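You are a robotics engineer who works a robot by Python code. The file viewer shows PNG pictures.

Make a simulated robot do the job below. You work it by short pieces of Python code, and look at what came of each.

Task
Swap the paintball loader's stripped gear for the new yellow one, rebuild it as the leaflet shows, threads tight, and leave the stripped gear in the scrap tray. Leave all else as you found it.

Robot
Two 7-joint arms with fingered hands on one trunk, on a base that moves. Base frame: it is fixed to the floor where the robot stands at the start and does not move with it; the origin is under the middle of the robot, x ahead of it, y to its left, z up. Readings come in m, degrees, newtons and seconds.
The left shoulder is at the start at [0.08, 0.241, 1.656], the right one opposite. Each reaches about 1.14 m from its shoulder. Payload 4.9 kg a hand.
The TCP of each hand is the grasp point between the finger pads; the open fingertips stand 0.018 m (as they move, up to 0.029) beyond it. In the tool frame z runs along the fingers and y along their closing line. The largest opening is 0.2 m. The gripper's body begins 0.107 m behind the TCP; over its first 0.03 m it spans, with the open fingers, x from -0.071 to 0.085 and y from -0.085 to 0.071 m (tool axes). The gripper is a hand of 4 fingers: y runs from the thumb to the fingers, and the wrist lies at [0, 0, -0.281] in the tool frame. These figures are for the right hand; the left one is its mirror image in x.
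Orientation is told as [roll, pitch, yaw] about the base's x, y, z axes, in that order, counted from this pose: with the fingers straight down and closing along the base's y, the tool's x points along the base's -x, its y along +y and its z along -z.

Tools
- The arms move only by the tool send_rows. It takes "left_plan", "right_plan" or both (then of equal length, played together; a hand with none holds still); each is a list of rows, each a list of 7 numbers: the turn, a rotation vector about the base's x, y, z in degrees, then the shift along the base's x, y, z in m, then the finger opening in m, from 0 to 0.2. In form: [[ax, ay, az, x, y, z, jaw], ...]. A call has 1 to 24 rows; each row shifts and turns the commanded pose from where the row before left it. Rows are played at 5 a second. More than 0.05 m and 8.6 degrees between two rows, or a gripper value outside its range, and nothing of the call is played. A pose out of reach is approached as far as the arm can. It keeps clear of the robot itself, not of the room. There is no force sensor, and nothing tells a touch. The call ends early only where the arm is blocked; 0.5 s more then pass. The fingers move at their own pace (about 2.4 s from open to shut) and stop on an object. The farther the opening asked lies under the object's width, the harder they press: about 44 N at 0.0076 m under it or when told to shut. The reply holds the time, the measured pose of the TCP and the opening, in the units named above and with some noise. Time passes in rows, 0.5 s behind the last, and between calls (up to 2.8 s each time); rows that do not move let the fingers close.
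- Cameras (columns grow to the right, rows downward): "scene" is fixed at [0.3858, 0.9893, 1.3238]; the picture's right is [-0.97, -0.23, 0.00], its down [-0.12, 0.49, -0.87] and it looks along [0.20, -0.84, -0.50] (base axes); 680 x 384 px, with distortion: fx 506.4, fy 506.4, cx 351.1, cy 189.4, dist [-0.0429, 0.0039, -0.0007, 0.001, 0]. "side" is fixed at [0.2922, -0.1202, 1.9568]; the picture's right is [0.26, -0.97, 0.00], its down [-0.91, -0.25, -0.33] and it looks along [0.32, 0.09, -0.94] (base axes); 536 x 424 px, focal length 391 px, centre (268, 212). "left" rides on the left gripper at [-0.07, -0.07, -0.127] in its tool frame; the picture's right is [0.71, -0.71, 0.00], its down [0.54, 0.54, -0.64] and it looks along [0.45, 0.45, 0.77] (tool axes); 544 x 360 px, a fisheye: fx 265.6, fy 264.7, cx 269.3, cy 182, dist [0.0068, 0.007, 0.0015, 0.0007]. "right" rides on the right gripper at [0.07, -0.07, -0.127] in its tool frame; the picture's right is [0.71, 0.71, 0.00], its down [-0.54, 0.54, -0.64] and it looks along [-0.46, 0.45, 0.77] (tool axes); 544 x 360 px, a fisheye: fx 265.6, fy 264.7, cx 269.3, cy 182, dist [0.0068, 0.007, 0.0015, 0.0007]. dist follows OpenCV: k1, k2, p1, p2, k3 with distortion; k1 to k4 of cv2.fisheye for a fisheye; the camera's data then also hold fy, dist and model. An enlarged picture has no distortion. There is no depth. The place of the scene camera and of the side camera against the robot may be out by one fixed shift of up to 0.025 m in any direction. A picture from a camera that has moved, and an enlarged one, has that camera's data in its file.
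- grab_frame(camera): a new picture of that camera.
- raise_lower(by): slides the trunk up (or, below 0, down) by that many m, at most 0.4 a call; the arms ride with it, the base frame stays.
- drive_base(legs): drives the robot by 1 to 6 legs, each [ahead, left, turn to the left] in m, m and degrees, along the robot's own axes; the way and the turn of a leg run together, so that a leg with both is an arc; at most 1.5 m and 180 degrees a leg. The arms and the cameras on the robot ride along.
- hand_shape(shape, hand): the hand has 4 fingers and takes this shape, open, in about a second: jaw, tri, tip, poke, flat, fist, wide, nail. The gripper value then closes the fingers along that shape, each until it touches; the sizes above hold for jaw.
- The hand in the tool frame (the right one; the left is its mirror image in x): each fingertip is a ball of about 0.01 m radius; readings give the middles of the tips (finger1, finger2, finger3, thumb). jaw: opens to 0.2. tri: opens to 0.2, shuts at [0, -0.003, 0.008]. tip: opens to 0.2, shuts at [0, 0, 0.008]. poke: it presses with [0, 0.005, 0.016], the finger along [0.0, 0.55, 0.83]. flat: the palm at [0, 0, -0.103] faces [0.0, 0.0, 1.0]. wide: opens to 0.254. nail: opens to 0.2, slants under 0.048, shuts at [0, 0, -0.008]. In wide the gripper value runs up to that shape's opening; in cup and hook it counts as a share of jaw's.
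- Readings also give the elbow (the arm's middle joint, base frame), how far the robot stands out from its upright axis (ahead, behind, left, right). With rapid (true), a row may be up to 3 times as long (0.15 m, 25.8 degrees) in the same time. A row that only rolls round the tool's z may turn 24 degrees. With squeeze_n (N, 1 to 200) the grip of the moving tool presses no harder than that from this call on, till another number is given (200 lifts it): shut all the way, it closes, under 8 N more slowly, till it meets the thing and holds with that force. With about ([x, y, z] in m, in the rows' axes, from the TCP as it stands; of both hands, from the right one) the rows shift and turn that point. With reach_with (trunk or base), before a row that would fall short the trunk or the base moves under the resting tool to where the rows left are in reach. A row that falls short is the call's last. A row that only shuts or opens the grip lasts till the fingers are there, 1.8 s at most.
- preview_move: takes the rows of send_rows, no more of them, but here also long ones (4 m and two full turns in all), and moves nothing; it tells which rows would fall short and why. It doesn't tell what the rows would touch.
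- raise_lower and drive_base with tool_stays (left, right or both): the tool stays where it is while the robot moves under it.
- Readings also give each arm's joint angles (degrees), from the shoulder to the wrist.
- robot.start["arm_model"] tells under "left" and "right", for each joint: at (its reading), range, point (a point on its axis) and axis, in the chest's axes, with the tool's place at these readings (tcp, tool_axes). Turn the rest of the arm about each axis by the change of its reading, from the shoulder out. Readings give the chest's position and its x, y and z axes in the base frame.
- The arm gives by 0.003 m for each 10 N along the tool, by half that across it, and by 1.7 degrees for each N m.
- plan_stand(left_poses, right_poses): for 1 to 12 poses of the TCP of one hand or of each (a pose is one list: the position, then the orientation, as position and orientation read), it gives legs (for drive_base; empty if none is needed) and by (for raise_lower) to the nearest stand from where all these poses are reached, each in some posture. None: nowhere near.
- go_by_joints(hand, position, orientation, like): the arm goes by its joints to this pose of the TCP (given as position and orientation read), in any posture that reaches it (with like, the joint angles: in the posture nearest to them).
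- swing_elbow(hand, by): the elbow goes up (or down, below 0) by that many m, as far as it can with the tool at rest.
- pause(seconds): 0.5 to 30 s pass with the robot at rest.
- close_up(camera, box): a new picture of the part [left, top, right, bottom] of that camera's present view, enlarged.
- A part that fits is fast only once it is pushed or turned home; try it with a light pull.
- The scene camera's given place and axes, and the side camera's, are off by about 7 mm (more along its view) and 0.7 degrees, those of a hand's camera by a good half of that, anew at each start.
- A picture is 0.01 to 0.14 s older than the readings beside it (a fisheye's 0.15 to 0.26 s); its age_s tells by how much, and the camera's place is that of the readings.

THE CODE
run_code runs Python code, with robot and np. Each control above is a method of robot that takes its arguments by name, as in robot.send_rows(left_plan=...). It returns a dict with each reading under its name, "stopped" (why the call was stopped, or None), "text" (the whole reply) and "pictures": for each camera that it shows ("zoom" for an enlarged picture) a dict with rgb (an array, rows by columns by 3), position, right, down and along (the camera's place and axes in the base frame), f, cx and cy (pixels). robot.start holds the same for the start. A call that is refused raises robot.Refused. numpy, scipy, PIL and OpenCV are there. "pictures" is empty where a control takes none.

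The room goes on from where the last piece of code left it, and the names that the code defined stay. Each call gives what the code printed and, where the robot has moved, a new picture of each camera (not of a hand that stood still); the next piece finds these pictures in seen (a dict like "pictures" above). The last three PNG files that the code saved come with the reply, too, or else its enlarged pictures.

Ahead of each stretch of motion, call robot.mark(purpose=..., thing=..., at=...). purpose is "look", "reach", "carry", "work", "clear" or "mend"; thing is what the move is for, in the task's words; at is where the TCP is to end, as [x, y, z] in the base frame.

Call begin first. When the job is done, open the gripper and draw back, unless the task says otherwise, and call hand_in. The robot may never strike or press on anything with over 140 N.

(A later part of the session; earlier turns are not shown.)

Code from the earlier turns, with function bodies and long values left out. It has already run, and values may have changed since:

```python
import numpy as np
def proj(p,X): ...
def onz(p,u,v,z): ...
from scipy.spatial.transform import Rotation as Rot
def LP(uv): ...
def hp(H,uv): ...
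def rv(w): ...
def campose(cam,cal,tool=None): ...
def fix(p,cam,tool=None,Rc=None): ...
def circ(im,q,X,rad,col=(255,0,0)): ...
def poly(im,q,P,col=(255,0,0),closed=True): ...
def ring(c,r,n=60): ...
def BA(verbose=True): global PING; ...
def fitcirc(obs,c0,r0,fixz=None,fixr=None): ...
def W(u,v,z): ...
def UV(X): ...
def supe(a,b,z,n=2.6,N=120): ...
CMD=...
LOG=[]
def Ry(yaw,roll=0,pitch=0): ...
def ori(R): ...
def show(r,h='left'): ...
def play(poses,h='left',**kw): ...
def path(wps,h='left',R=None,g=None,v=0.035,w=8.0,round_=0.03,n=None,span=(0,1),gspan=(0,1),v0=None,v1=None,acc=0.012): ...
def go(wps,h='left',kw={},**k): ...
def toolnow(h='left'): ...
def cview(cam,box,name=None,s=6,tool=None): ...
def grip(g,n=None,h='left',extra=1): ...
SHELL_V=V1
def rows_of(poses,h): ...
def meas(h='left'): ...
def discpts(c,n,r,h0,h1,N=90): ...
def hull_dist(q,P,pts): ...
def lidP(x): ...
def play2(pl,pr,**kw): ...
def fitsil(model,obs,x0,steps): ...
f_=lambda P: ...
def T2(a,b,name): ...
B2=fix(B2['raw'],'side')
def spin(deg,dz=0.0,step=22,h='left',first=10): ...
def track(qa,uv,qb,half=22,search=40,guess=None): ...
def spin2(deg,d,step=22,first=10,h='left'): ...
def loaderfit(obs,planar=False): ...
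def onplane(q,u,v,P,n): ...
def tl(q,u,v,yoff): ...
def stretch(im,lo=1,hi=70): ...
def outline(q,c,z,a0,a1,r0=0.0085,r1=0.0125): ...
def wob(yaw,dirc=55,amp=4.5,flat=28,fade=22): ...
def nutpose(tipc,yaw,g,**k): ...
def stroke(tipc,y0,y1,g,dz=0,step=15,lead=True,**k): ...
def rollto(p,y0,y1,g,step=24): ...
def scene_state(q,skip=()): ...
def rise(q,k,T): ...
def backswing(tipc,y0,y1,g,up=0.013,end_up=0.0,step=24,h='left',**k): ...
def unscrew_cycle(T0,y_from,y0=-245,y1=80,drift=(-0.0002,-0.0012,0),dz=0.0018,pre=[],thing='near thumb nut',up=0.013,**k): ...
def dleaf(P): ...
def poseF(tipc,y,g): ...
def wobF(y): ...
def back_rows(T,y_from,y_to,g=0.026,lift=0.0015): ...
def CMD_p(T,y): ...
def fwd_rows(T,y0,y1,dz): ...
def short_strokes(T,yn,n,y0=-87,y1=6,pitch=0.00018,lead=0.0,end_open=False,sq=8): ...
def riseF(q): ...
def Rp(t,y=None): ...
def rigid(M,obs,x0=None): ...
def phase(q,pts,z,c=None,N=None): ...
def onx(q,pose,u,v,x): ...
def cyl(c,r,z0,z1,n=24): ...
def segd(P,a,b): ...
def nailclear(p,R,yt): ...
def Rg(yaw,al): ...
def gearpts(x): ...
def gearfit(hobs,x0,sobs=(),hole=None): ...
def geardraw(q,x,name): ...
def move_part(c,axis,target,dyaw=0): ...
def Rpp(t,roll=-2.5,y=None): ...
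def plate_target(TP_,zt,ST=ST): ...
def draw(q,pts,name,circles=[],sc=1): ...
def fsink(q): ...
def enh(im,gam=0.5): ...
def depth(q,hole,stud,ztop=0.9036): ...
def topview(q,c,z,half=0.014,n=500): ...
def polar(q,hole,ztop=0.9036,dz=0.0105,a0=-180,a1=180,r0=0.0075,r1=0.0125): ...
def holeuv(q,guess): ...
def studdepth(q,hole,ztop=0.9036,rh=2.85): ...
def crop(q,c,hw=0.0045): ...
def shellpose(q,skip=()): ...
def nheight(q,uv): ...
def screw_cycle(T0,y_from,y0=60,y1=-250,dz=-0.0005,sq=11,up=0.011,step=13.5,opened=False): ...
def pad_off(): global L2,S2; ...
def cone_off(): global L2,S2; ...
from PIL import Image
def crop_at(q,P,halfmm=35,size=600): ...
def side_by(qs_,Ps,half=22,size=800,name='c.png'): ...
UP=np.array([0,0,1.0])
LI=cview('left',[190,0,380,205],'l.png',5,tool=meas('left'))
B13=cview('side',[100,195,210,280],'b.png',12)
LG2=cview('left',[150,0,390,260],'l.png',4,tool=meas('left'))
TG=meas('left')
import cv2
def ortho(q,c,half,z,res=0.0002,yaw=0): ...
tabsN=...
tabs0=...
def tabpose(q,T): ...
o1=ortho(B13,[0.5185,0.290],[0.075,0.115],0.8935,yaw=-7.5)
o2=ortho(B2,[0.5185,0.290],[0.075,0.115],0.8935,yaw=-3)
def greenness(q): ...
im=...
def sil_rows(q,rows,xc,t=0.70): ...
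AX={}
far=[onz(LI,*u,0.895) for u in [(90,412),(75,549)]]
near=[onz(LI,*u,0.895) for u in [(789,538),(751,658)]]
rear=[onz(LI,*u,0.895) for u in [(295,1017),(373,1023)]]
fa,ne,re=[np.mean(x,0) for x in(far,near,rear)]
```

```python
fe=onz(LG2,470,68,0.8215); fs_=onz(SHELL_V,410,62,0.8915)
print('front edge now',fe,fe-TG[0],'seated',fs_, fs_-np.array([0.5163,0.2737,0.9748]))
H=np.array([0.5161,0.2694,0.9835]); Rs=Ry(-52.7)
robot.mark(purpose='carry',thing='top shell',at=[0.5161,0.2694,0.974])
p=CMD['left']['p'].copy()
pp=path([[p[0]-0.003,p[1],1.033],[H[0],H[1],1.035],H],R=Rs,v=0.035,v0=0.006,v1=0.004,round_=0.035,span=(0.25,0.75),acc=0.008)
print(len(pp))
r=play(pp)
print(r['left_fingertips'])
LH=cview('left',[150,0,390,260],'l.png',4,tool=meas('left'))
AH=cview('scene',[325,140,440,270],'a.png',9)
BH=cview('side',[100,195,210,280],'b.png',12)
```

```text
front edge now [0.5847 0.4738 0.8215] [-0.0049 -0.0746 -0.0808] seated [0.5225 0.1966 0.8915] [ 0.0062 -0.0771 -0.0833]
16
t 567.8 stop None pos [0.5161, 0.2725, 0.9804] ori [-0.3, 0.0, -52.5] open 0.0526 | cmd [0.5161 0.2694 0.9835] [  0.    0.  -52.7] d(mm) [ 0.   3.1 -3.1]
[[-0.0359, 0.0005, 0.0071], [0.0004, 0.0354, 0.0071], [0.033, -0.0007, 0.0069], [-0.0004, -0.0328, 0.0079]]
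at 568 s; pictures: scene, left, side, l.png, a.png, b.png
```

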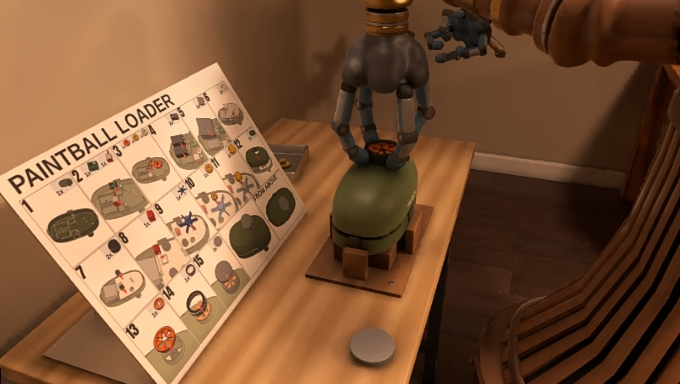

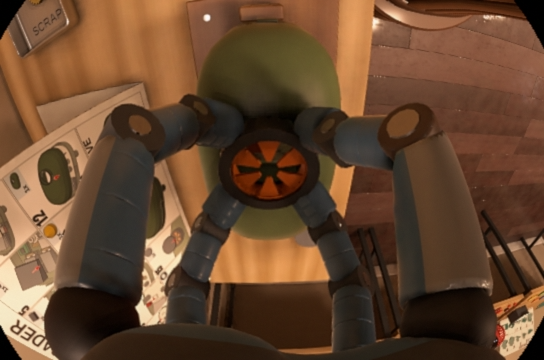

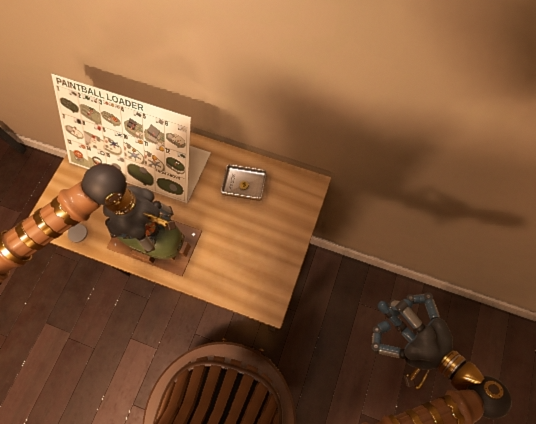

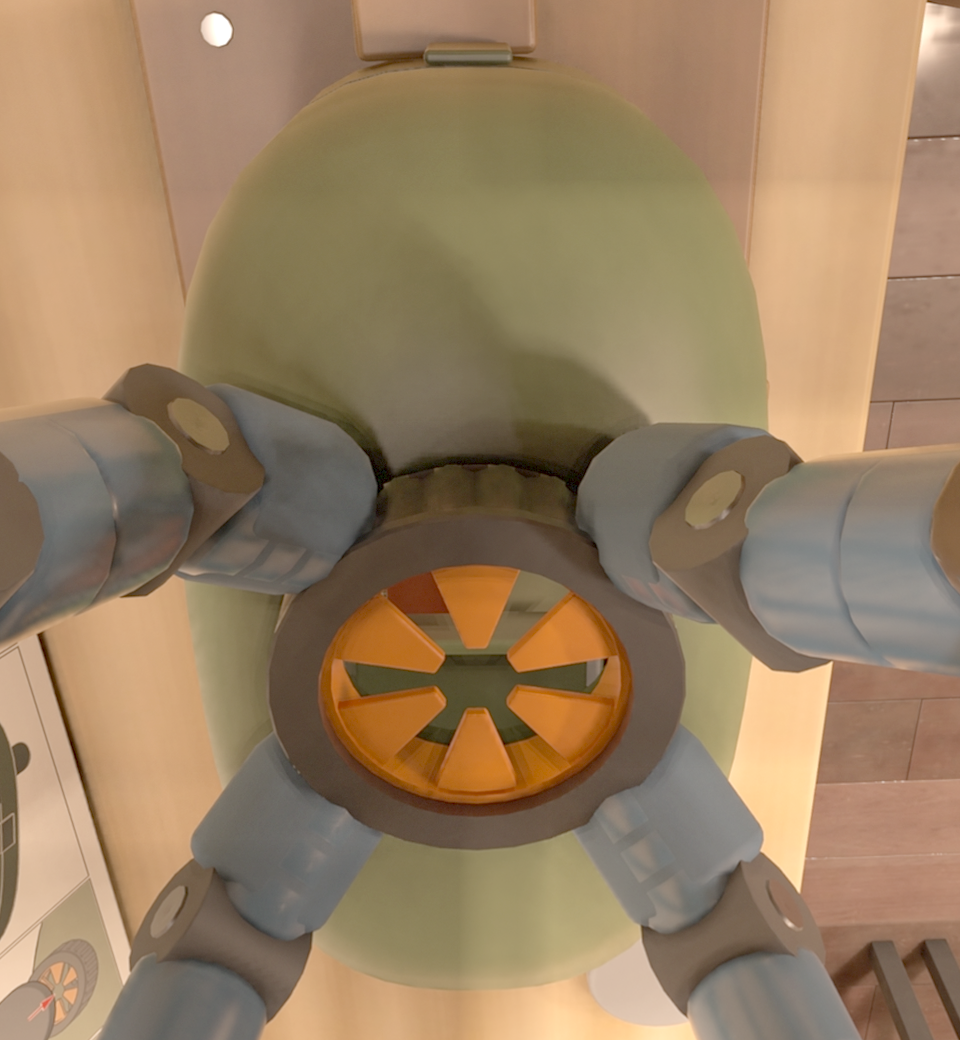

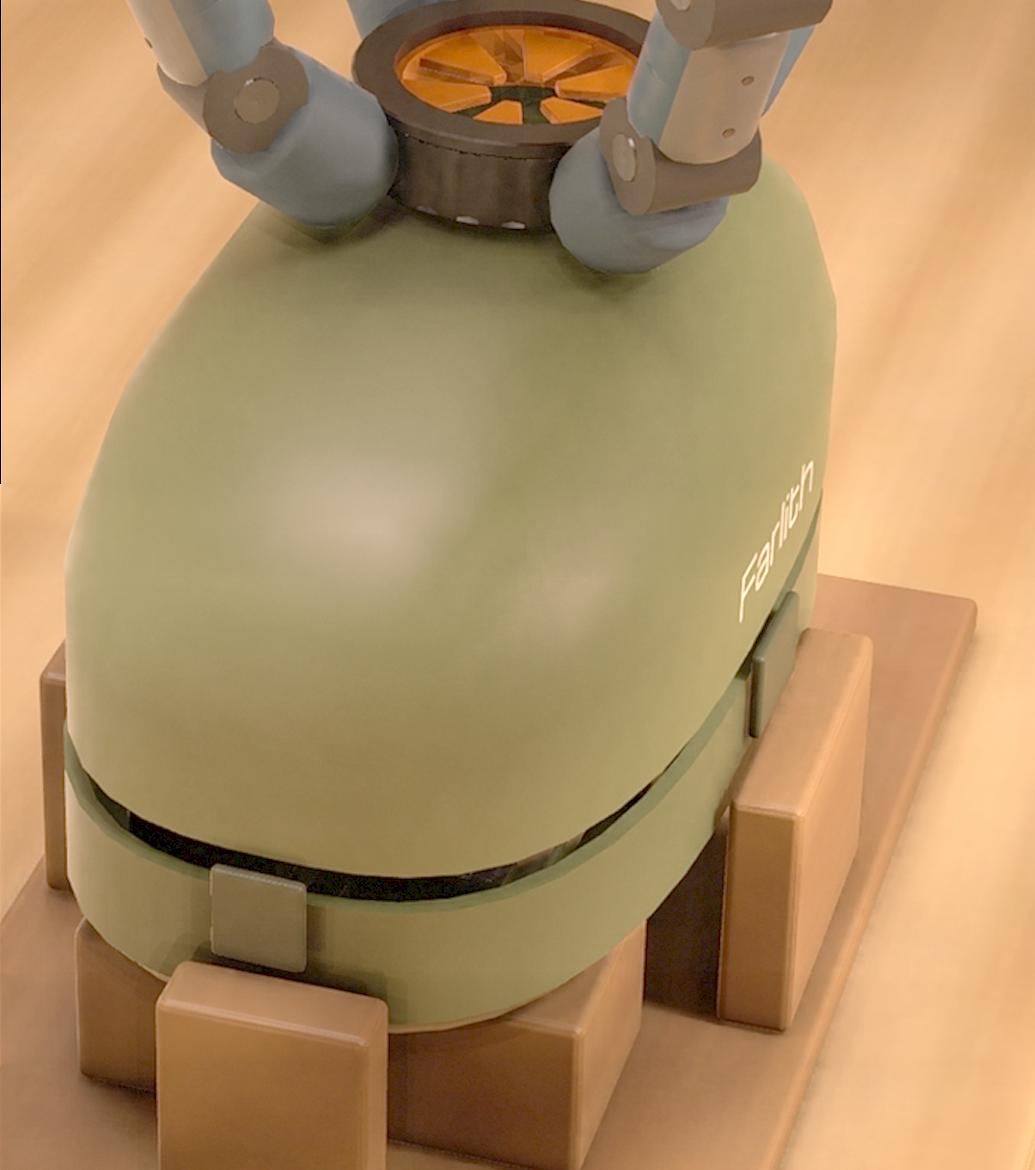

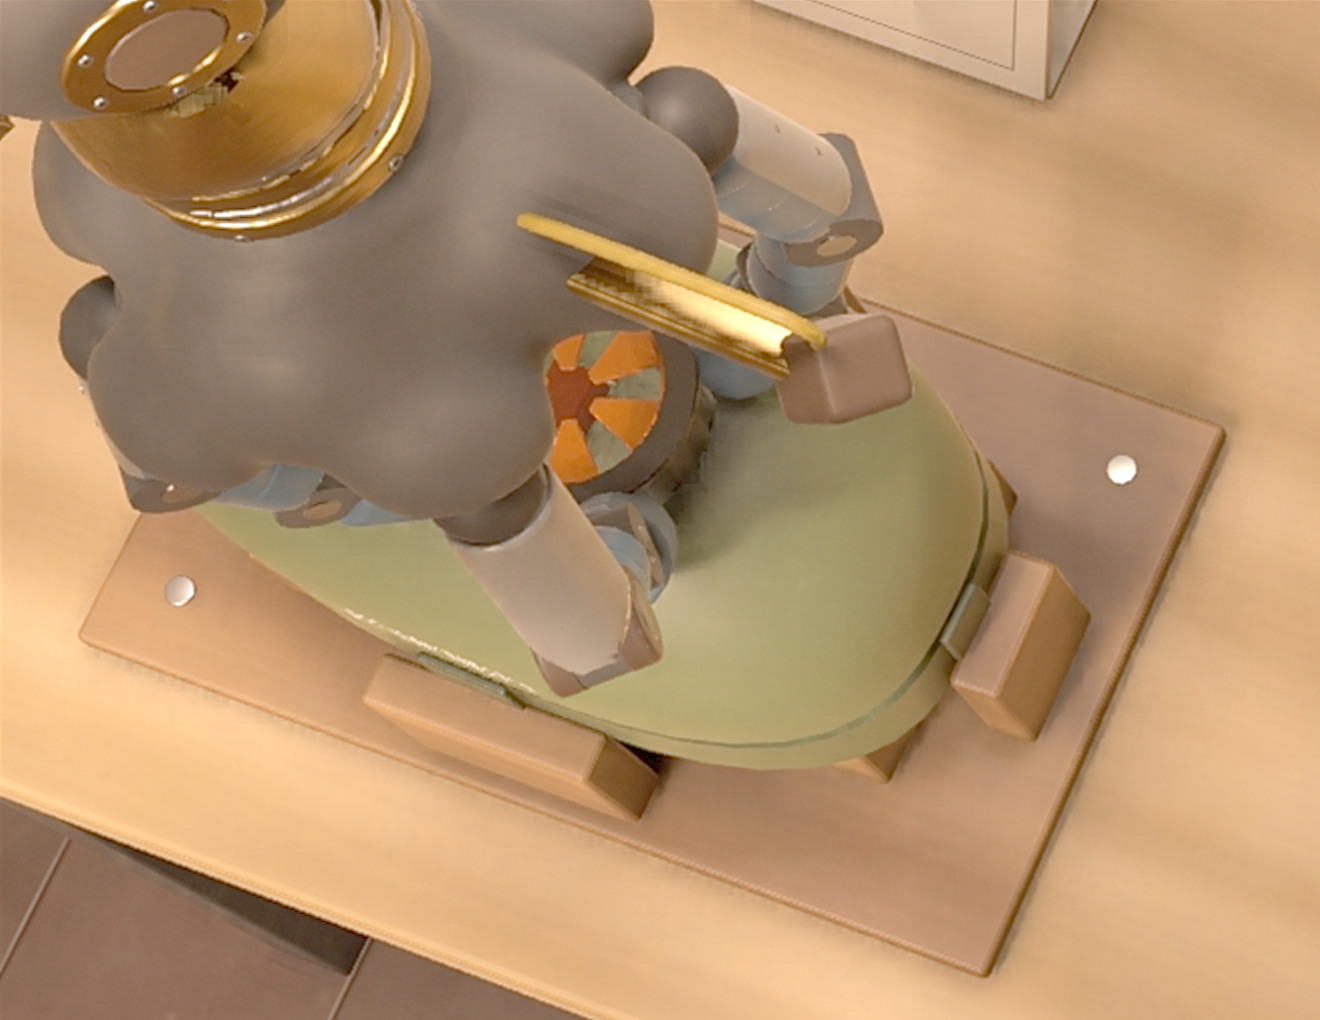

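```python
AR=cview('scene',[328,205,424,250],'a.png',16)
BR=cview('side',[130,222,190,264],'b.png',20)
LR=cview('left',[200,10,340,80],'l.png',10,tool=meas('left'))
```

```text
at 568 s; pictures: a.png, b.png, l.png
```

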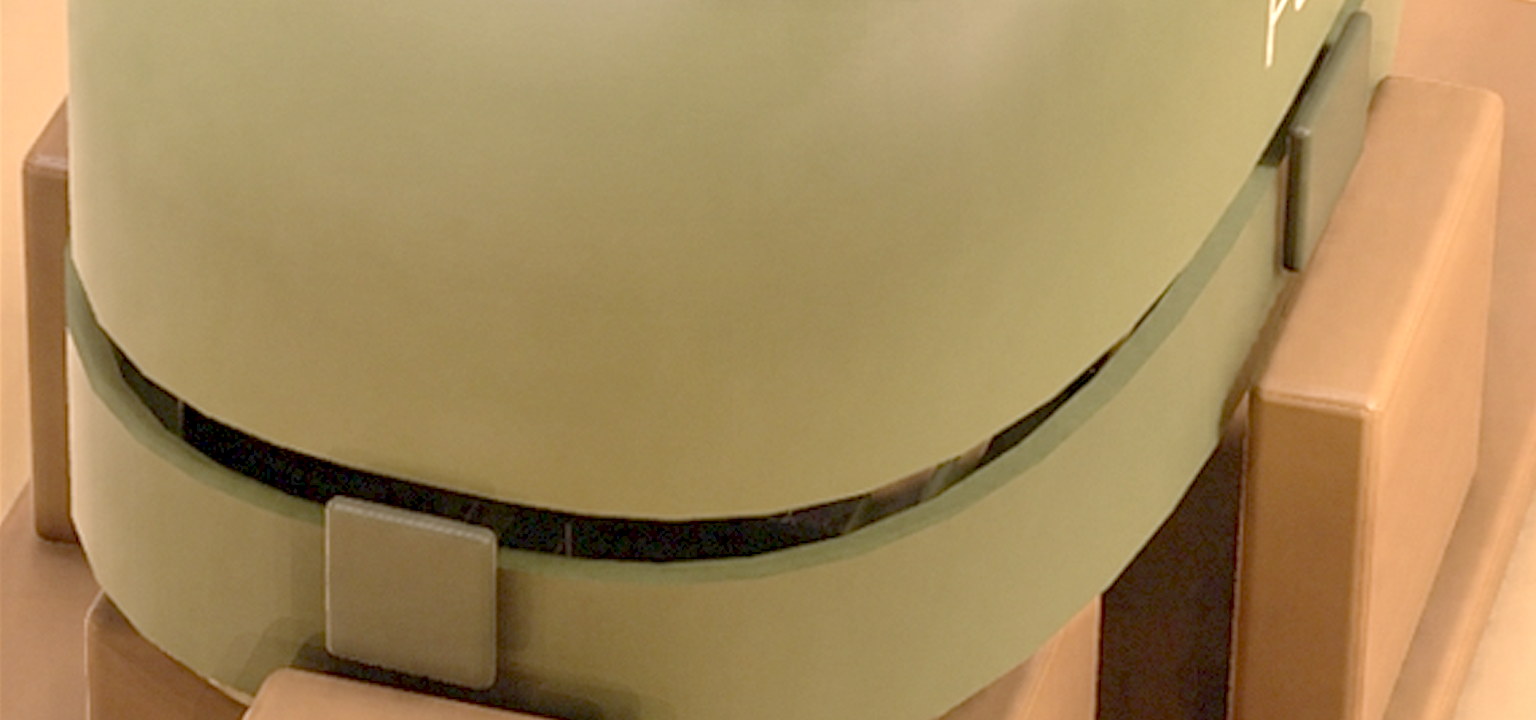

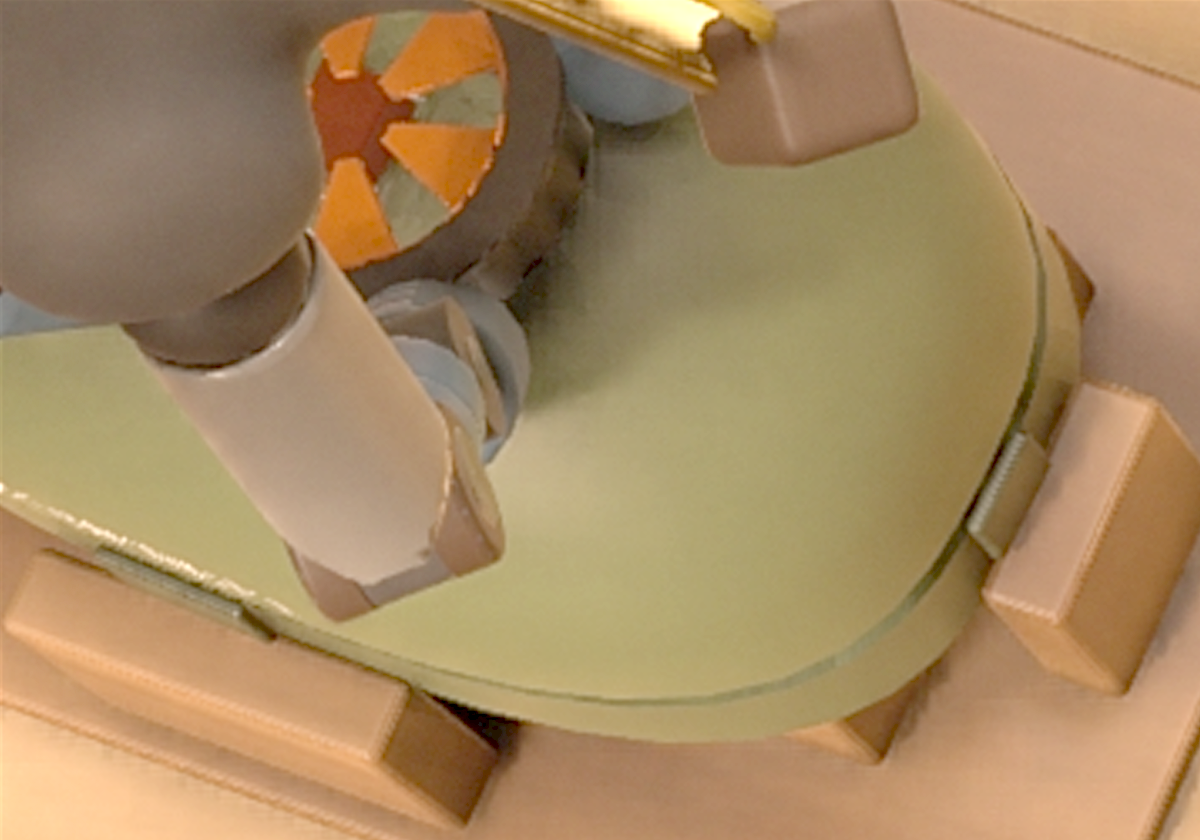

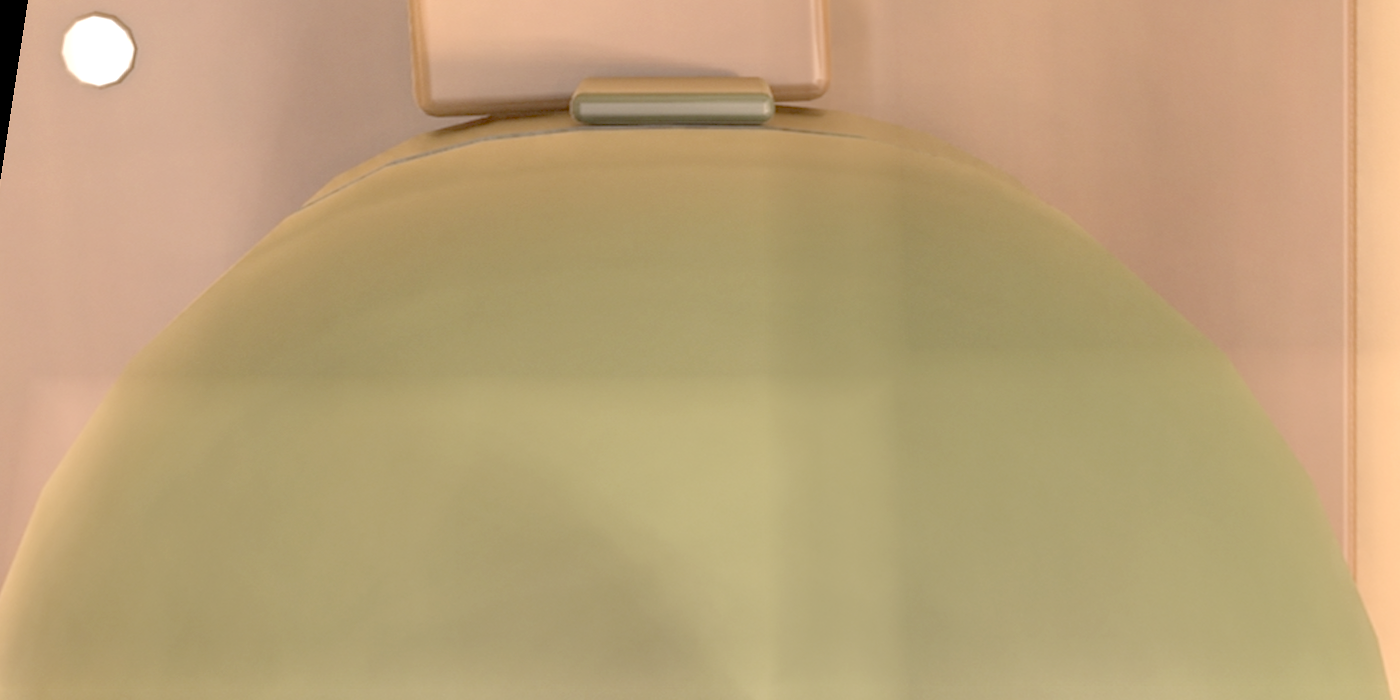

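```python
from scipy.optimize import least_squares
from scipy.ndimage import map_coordinates, gaussian_filter
th=np.linspace(0,2*np.pi,721)
def outline(a,b,n,pose):
    x=b*np.sign(np.cos(th))*np.abs(np.cos(th))**(2/n); y=a*np.sign(np.sin(th))*np.abs(np.sin(th))**(2/n)
    P=np.stack([x,y,0*x],1); Rm=Rot.from_euler('xyz',[pose[4],pose[5],pose[3]]).as_matrix()
    return P@Rm.T+np.array(pose[:3])
def dist(q,pts,C,off=(0,0)):
    uv=proj(q,C)+np.array(off); out=[]; d=np.dot(C.mean(0)-q['position'],q['along']); mmpx=d/q['f']*1000
    for p_ in pts:
        k=np.argmin(((uv[:-1]-p_)**2).sum(1)); t=uv[(k+1)%720]-uv[(k-1)%720]; t/=np.linalg.norm(t); e=np.array(p_)-uv[k]; out.append((t[0]*e[1]-t[1]*e[0])*mmpx)
    return np.array(out)
def snap(q,pts,rng=5,sig=1.5):
    im=gaussian_filter(q['rgb'].astype(float),(sig,sig,0)); pts=np.array(pts,float); out=[]
    for i,p_ in enumerate(pts):
        t=pts[min(i+1,len(pts)-1)]-pts[max(i-1,0)]; t/=np.linalg.norm(t); nn=np.array([-t[1],t[0]]); s=np.arange(-rng-2,rng+2.01,0.25)
        pr=np.mean([[map_coordinates(im[...,c],[p_[1]+nn[1]*s+t[1]*k,p_[0]+nn[0]*s+t[0]*k],order=1) for c in range(3)] for k in(-6,-3,0,3,6)],0)
        g=np.linalg.norm(np.gradient(pr,axis=1),axis=0)[8:-8]; out.append(p_+nn*s[8:-8][np.argmax(g)])
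    return np.array(out)
TA=snap(AR,[(80,275),(100,325),(135,367),(180,399),(250,437),(320,461),(400,483),(490,505),(570,516),(660,521),(760,515),(860,495),(940,466),(1000,432),(1060,394),(1120,343),(1170,285),(1220,218),(1260,161),(1310,68)])
LA=snap(AR,[(74,332),(95,390),(150,445),(220,482),(290,510),(520,568),(600,580),(680,584),(760,577),(860,553),(960,510),(1040,458),(1110,398),(1180,312),(1240,222)],7)
TBp=snap(BR,[(1022,215),(1035,280),(1030,350),(1012,420),(960,525),(920,582),(870,632),(800,670),(720,693),(640,698),(560,692),(470,678)],3)
LBp=snap(BR,[(1040,250),(1047,320),(1035,390),(940,572),(890,632),(830,670),(750,697),(660,706),(560,700),(470,685)],3)
TL=np.array([(310,207),(390,167),(480,143),(570,132),(670,128),(780,131),(870,139)],float); LL=np.array([(305,204),(390,162),(480,138),(570,127),(780,127),(860,135)],float)
def res(x):
    a,b,n=x[:3]; lo=[x[3],x[4],0.8915,x[5],0,0]; up=[x[3]+x[6],x[4]+x[7],0.8915+x[8],x[5]+x[9],x[10],x[11]]
    Cl,Cu=outline(a,b,n,lo),outline(a,b,n,up); o=[]
    for q_,T_,L_,off in((AR,TA,LA,x[12:14]),(BR,TBp,LBp,x[14:16]),(LR,TL,LL,x[16:18])):
        o+= [dist(q_,T_,Cu,off),dist(q_,L_,Cl,off)]
    o.append(np.array([(a-0.1)*200,(b-0.056)*200,(x[5]-np.radians(-7.5))*30,x[10]*15,x[11]*15])); o.append(x[12:18]*0.01)
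    return np.concatenate(o)
x0=np.array([0.1,0.056,2.5,0.5193,0.296,np.radians(-7.5),0,0,0.008,0,0,0,0,0,0,0,0,0.])
s=least_squares(res,x0,x_scale=[1e-3,1e-3,.1,1e-3,1e-3,.01,1e-3,1e-3,1e-3,.01,.01,.01]+[5]*6,loss='soft_l1',f_scale=0.3)
x=s.x; print(np.round(x[:6],4),'d mm',np.round(x[6:9]*1000,2),'yaw,rx,ry',np.degrees(x[9:12]).round(2),np.round(x[12:],1),'rms',np.sqrt((s.fun**2).mean()).round(3))
cov=np.linalg.inv(s.jac.T@s.jac)*0.2**2; print('sd',(np.sqrt(np.diag(cov))[6:9]*1000).round(2),np.degrees(np.sqrt(np.diag(cov))[9:12]).round(2))
RIMFIT=x.copy()
im=enh(AR['rgb']).copy()
for C_,col in((outline(*x[:3],[x[3],x[4],0.8915,x[5],0,0]),(0,0,255)),(outline(*x[:3],[x[3]+x[6],x[4]+x[7],0.8915+x[8],x[5]+x[9],x[10],x[11]]),(255,0,0))):
    cv2.polylines(im,[np.round((proj(AR,C_)+x[12:14])*8).astype(np.int32)],False,col,1,cv2.LINE_AA,3)
for u in np.vstack([TA,LA]): cv2.circle(im,tuple(int(round(v)) for v in u),3,(255,255,255),1)
Image.fromarray(im).save('a.png')
```

```text
[ 0.1     0.0558  2.776   0.5198  0.2979 -0.1271] d mm [-0.43 -0.33  7.27] yaw,rx,ry [ 0.08 -0.04 -0.62] [  2.4   8.    6.    4.8 -12.8  -2.2] rms 0.08
sd [0.16 0.14 0.26] [0.14 0.21 0.33]
at 568 s; pictures: a.png
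```

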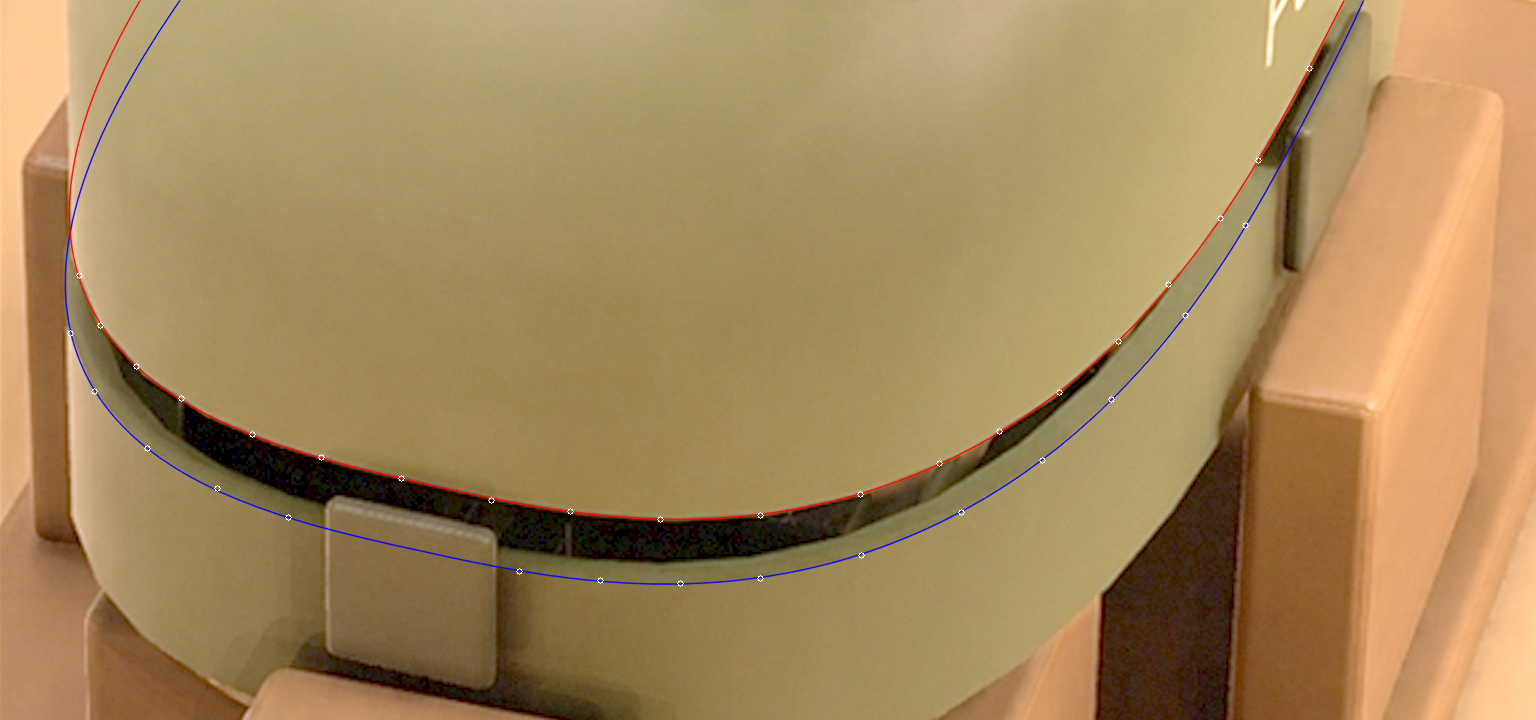

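```python
p=CMD['left']['p'].copy(); d=np.array([0.00045,0.00035,0])
r=play([(p+d-UP*0.002,Rs,0),(p+d-UP*0.0045,Rs,0),(p+d-UP*0.0065,Rs,0),(p+d-UP*0.0075,Rs,0)])
print(r['left_fingertips'])
AR2=cview('scene',[328,205,424,250],'a.png',16)
BR2=cview('side',[130,222,190,264],'b.png',20)
LR2=cview('left',[200,10,340,80],'l.png',10,tool=meas('left'))
```

```text
t 568.9 stop None pos [0.5151, 0.2745, 0.9756] ori [-0.3, 0.3, -52.4] open 0.053 | cmd [0.5165 0.2697 0.976 ] [  0.    0.  -52.7] d(mm) [-1.4  4.8 -0.4]
[[-0.0337, 0.0002, 0.0071], [-0.0013, 0.034, 0.0059], [0.0322, 0.0011, 0.0063], [-0.0002, -0.0322, 0.0071]]
at 569 s; pictures: scene, left, side, a.png, b.png, l.png
```

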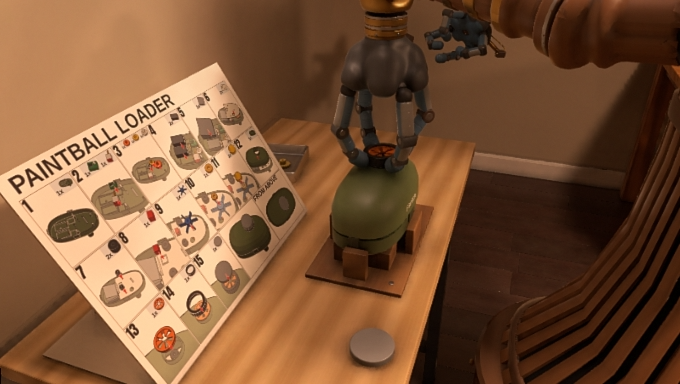

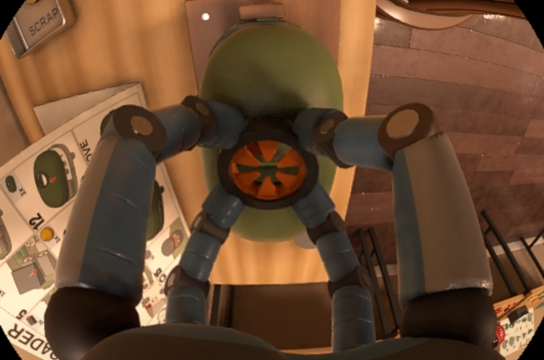

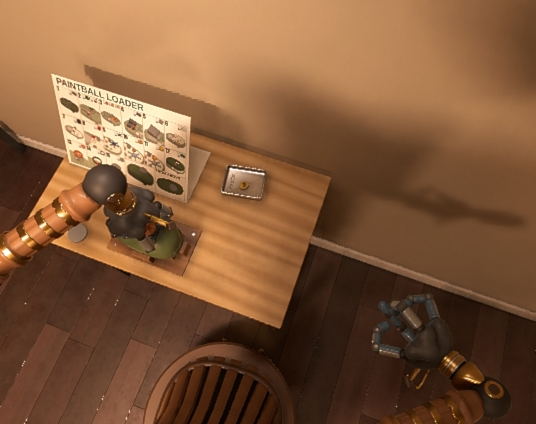

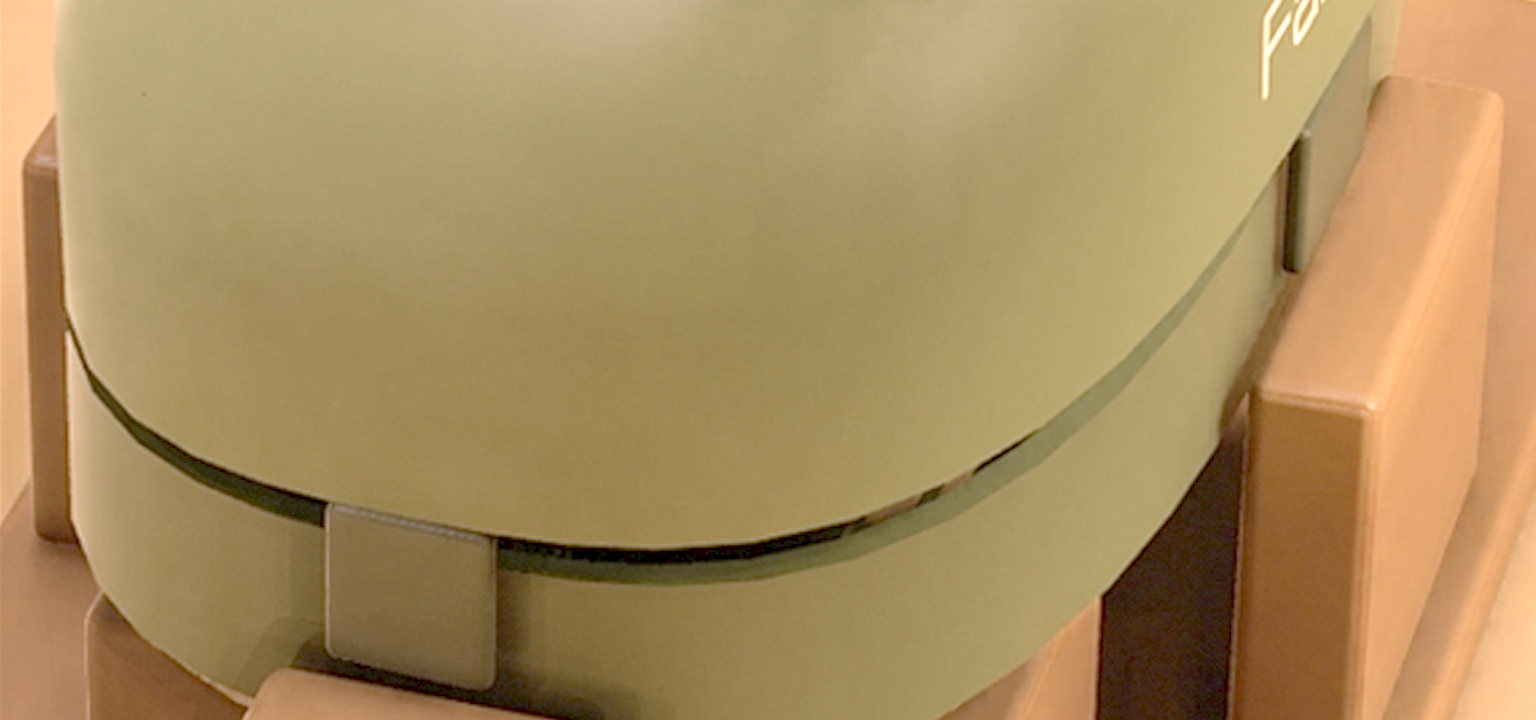

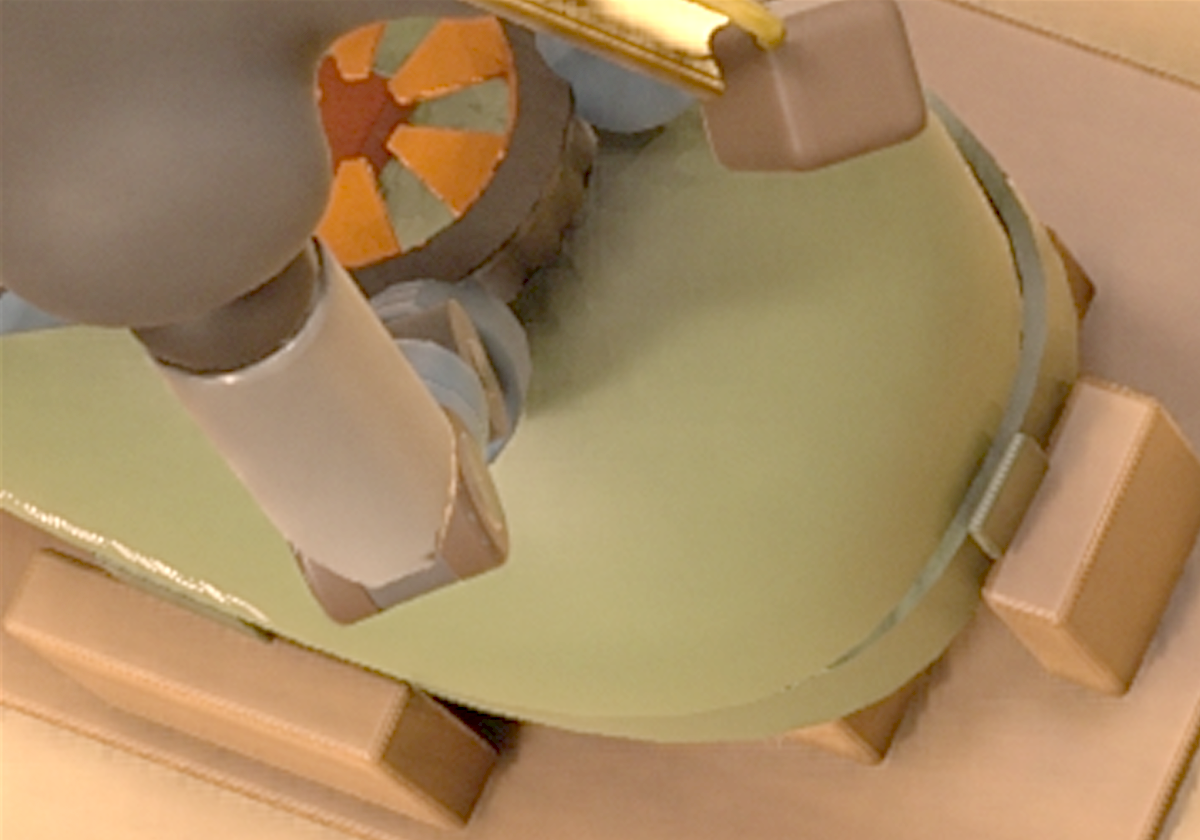

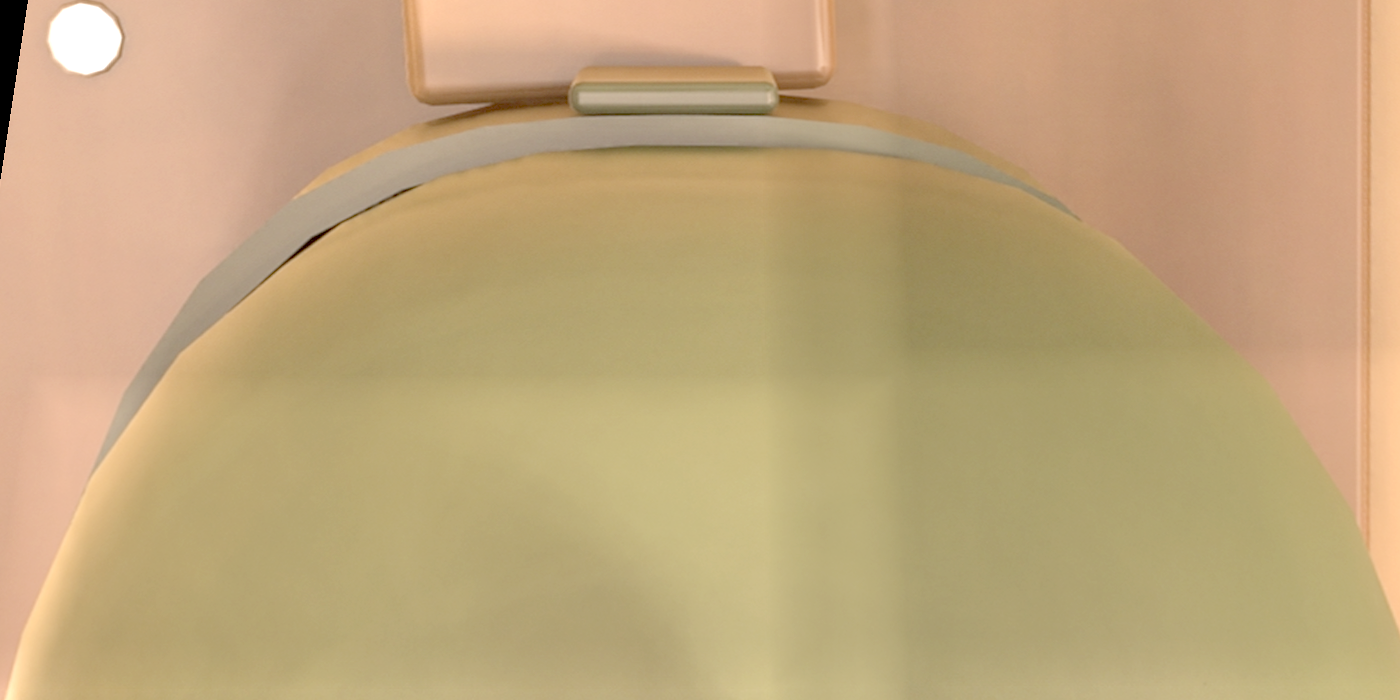

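```python
def rimfit(sets,x0=None,show_=None):
    def res(x):
        a,b,n=RIMFIT[:3]; lo=[x[3],x[4],0.8915,x[5],0,0]; up=[x[3]+x[6],x[4]+x[7],0.8915+x[8],x[5]+x[9],x[10],x[11]]
        Cl,Cu=outline(a,b,n,lo),outline(a,b,n,up); o=[]
        for i,(q_,T_,L_) in enumerate(sets):
            off=x[12+2*i:14+2*i]; o+=[dist(q_,T_,Cu,off),dist(q_,L_,Cl,off)]
        o.append(np.array([(x[5]-RIMFIT[5])*30,x[10]*5,x[11]*5])); o.append((x[12:18]-RIMFIT[12:18])*np.array([.1,.1,.1,.1,.02,.02])); o.append(x[:3]-RIMFIT[:3])
        return np.concatenate(o)
    s=least_squares(res,RIMFIT if x0 is None else x0,x_scale=[1e-3,1e-3,.1,1e-3,1e-3,.01,1e-3,1e-3,1e-3,.01,.01,.01]+[5]*6,loss='soft_l1',f_scale=0.3); x=s.x
    print('lower',np.round(x[3:5],4),np.degrees(x[5]).round(2),'d mm',np.round(x[6:9]*1000,2),'yaw,rx,ry',np.degrees(x[9:12]).round(2),'rms',np.sqrt((s.fun**2).mean()).round(3)); return x
TA2=snap(AR2,[(72,332),(95,375),(135,418),(180,449),(250,481),(320,503),(510,538),(570,545),(660,549),(760,541),(860,518),(940,485),(1000,453),(1060,411),(1120,360),(1170,306),(1220,243),(1260,188),(1330,85)],6)
LA2=snap(AR2,[(95,392),(150,447),(220,486),(290,514),(520,570),(600,582),(680,586),(760,579),(860,553),(960,510),(1040,458),(1110,398),(1180,312)],7)
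TB2=snap(BR2,[(940,127),(975,180),(1005,240),(1022,300),(1018,370),(997,435),(950,525),(915,582),(870,636),(720,708),(640,715),(560,708)],4)
LB2=snap(BR2,[(950,110),(990,160),(1025,220),(1047,320),(1035,390),(940,572),(890,632),(840,664)],3)
TL2=snap(LR2,[(130,425),(180,353),(260,283),(340,224),(440,179),(540,155),(650,146),(780,148),(880,156),(980,175),(1060,207)],4)
LL2=snap(LR2,[(130,390),(200,283),(290,202),(380,159),(480,129),(560,119),(790,118),(880,130),(980,163),(1050,196)],4)
x2=rimfit([(AR2,TA2,LA2),(BR2,TB2,LB2),(LR2,TL2,LL2)])
for h,c,r in LOG[-4:]: print(c['p'],r['left_position'],r['left_orientation'],r['left_joint angles'],r['chest position'])
```

```text
lower [0.5196 0.2981] -7.42 d mm [-1.6   2.3   3.43] yaw,rx,ry [-1.2   0.98  1.55] rms 0.333
[0.5897 0.5448 0.9062] [0.5883, 0.5463, 0.904] [-0.3, 0.0, -49.8] [79.1, 39.7, -82.6, 81.1, 39.4, -87.9, 39.7] [0.0046, 0.0009, 1.575]
[0.5897 0.5448 0.9062] [0.5896, 0.5484, 0.9023] [-0.3, 0.0, -49.8] [79.1, 39.7, -82.6, 81.0, 39.4, -87.8, 39.7] [0.0049, 0.0011, 1.5749]
[0.5161 0.2694 0.9835] [0.5161, 0.2725, 0.9804] [-0.3, 0.0, -52.5] [78.2, 41.9, -106.1, 114.5, 40.6, -98.0, 77.3] [0.0042, -0.0004, 1.5758]
[0.5165 0.2697 0.976 ] [0.5151, 0.2745, 0.9756] [-0.3, 0.3, -52.4] [78.1, 41.8, -106.3, 113.7, 40.3, -97.7, 77.0] [0.0037, 0.0005, 1.5765]
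at 569 s; pictures: none, as the robot has not moved
```

```python
p=CMD['left']['p'].copy()
robot.mark(purpose='mend',thing='top shell',at=[0.5168,0.269,0.9745])
d=np.array([0.0003,-0.0007,0])
r=play([(p+d*0.5+UP*0.002,Rs,0),(p+d+UP*0.0035,Rs,0)])
print(r['left_fingertips'],r['chest position'])
def rimpics():
    return cview('scene',[328,205,424,250],'a.png',16),cview('side',[130,222,190,264],'b.png',20),cview('left',[200,10,340,80],'l.png',10,tool=meas('left'))
AR3,BR3,LR3=rimpics()
```

```text
t 569.5 stop None pos [0.5134, 0.2736, 0.9768] ori [-0.3, 0.1, -52.5] open 0.0527 | cmd [0.5168 0.2691 0.9795] [  0.    0.  -52.7] d(mm) [-3.4  4.5 -2.7]
[[-0.0337, 0.0002, 0.0071], [-0.0013, 0.034, 0.0059], [0.0331, 0.0009, 0.0071], [-0.0002, -0.0322, 0.0071]] [0.0041, 0.0002, 1.5767]
at 570 s; pictures: scene, side, a.png, b.png, l.png
```

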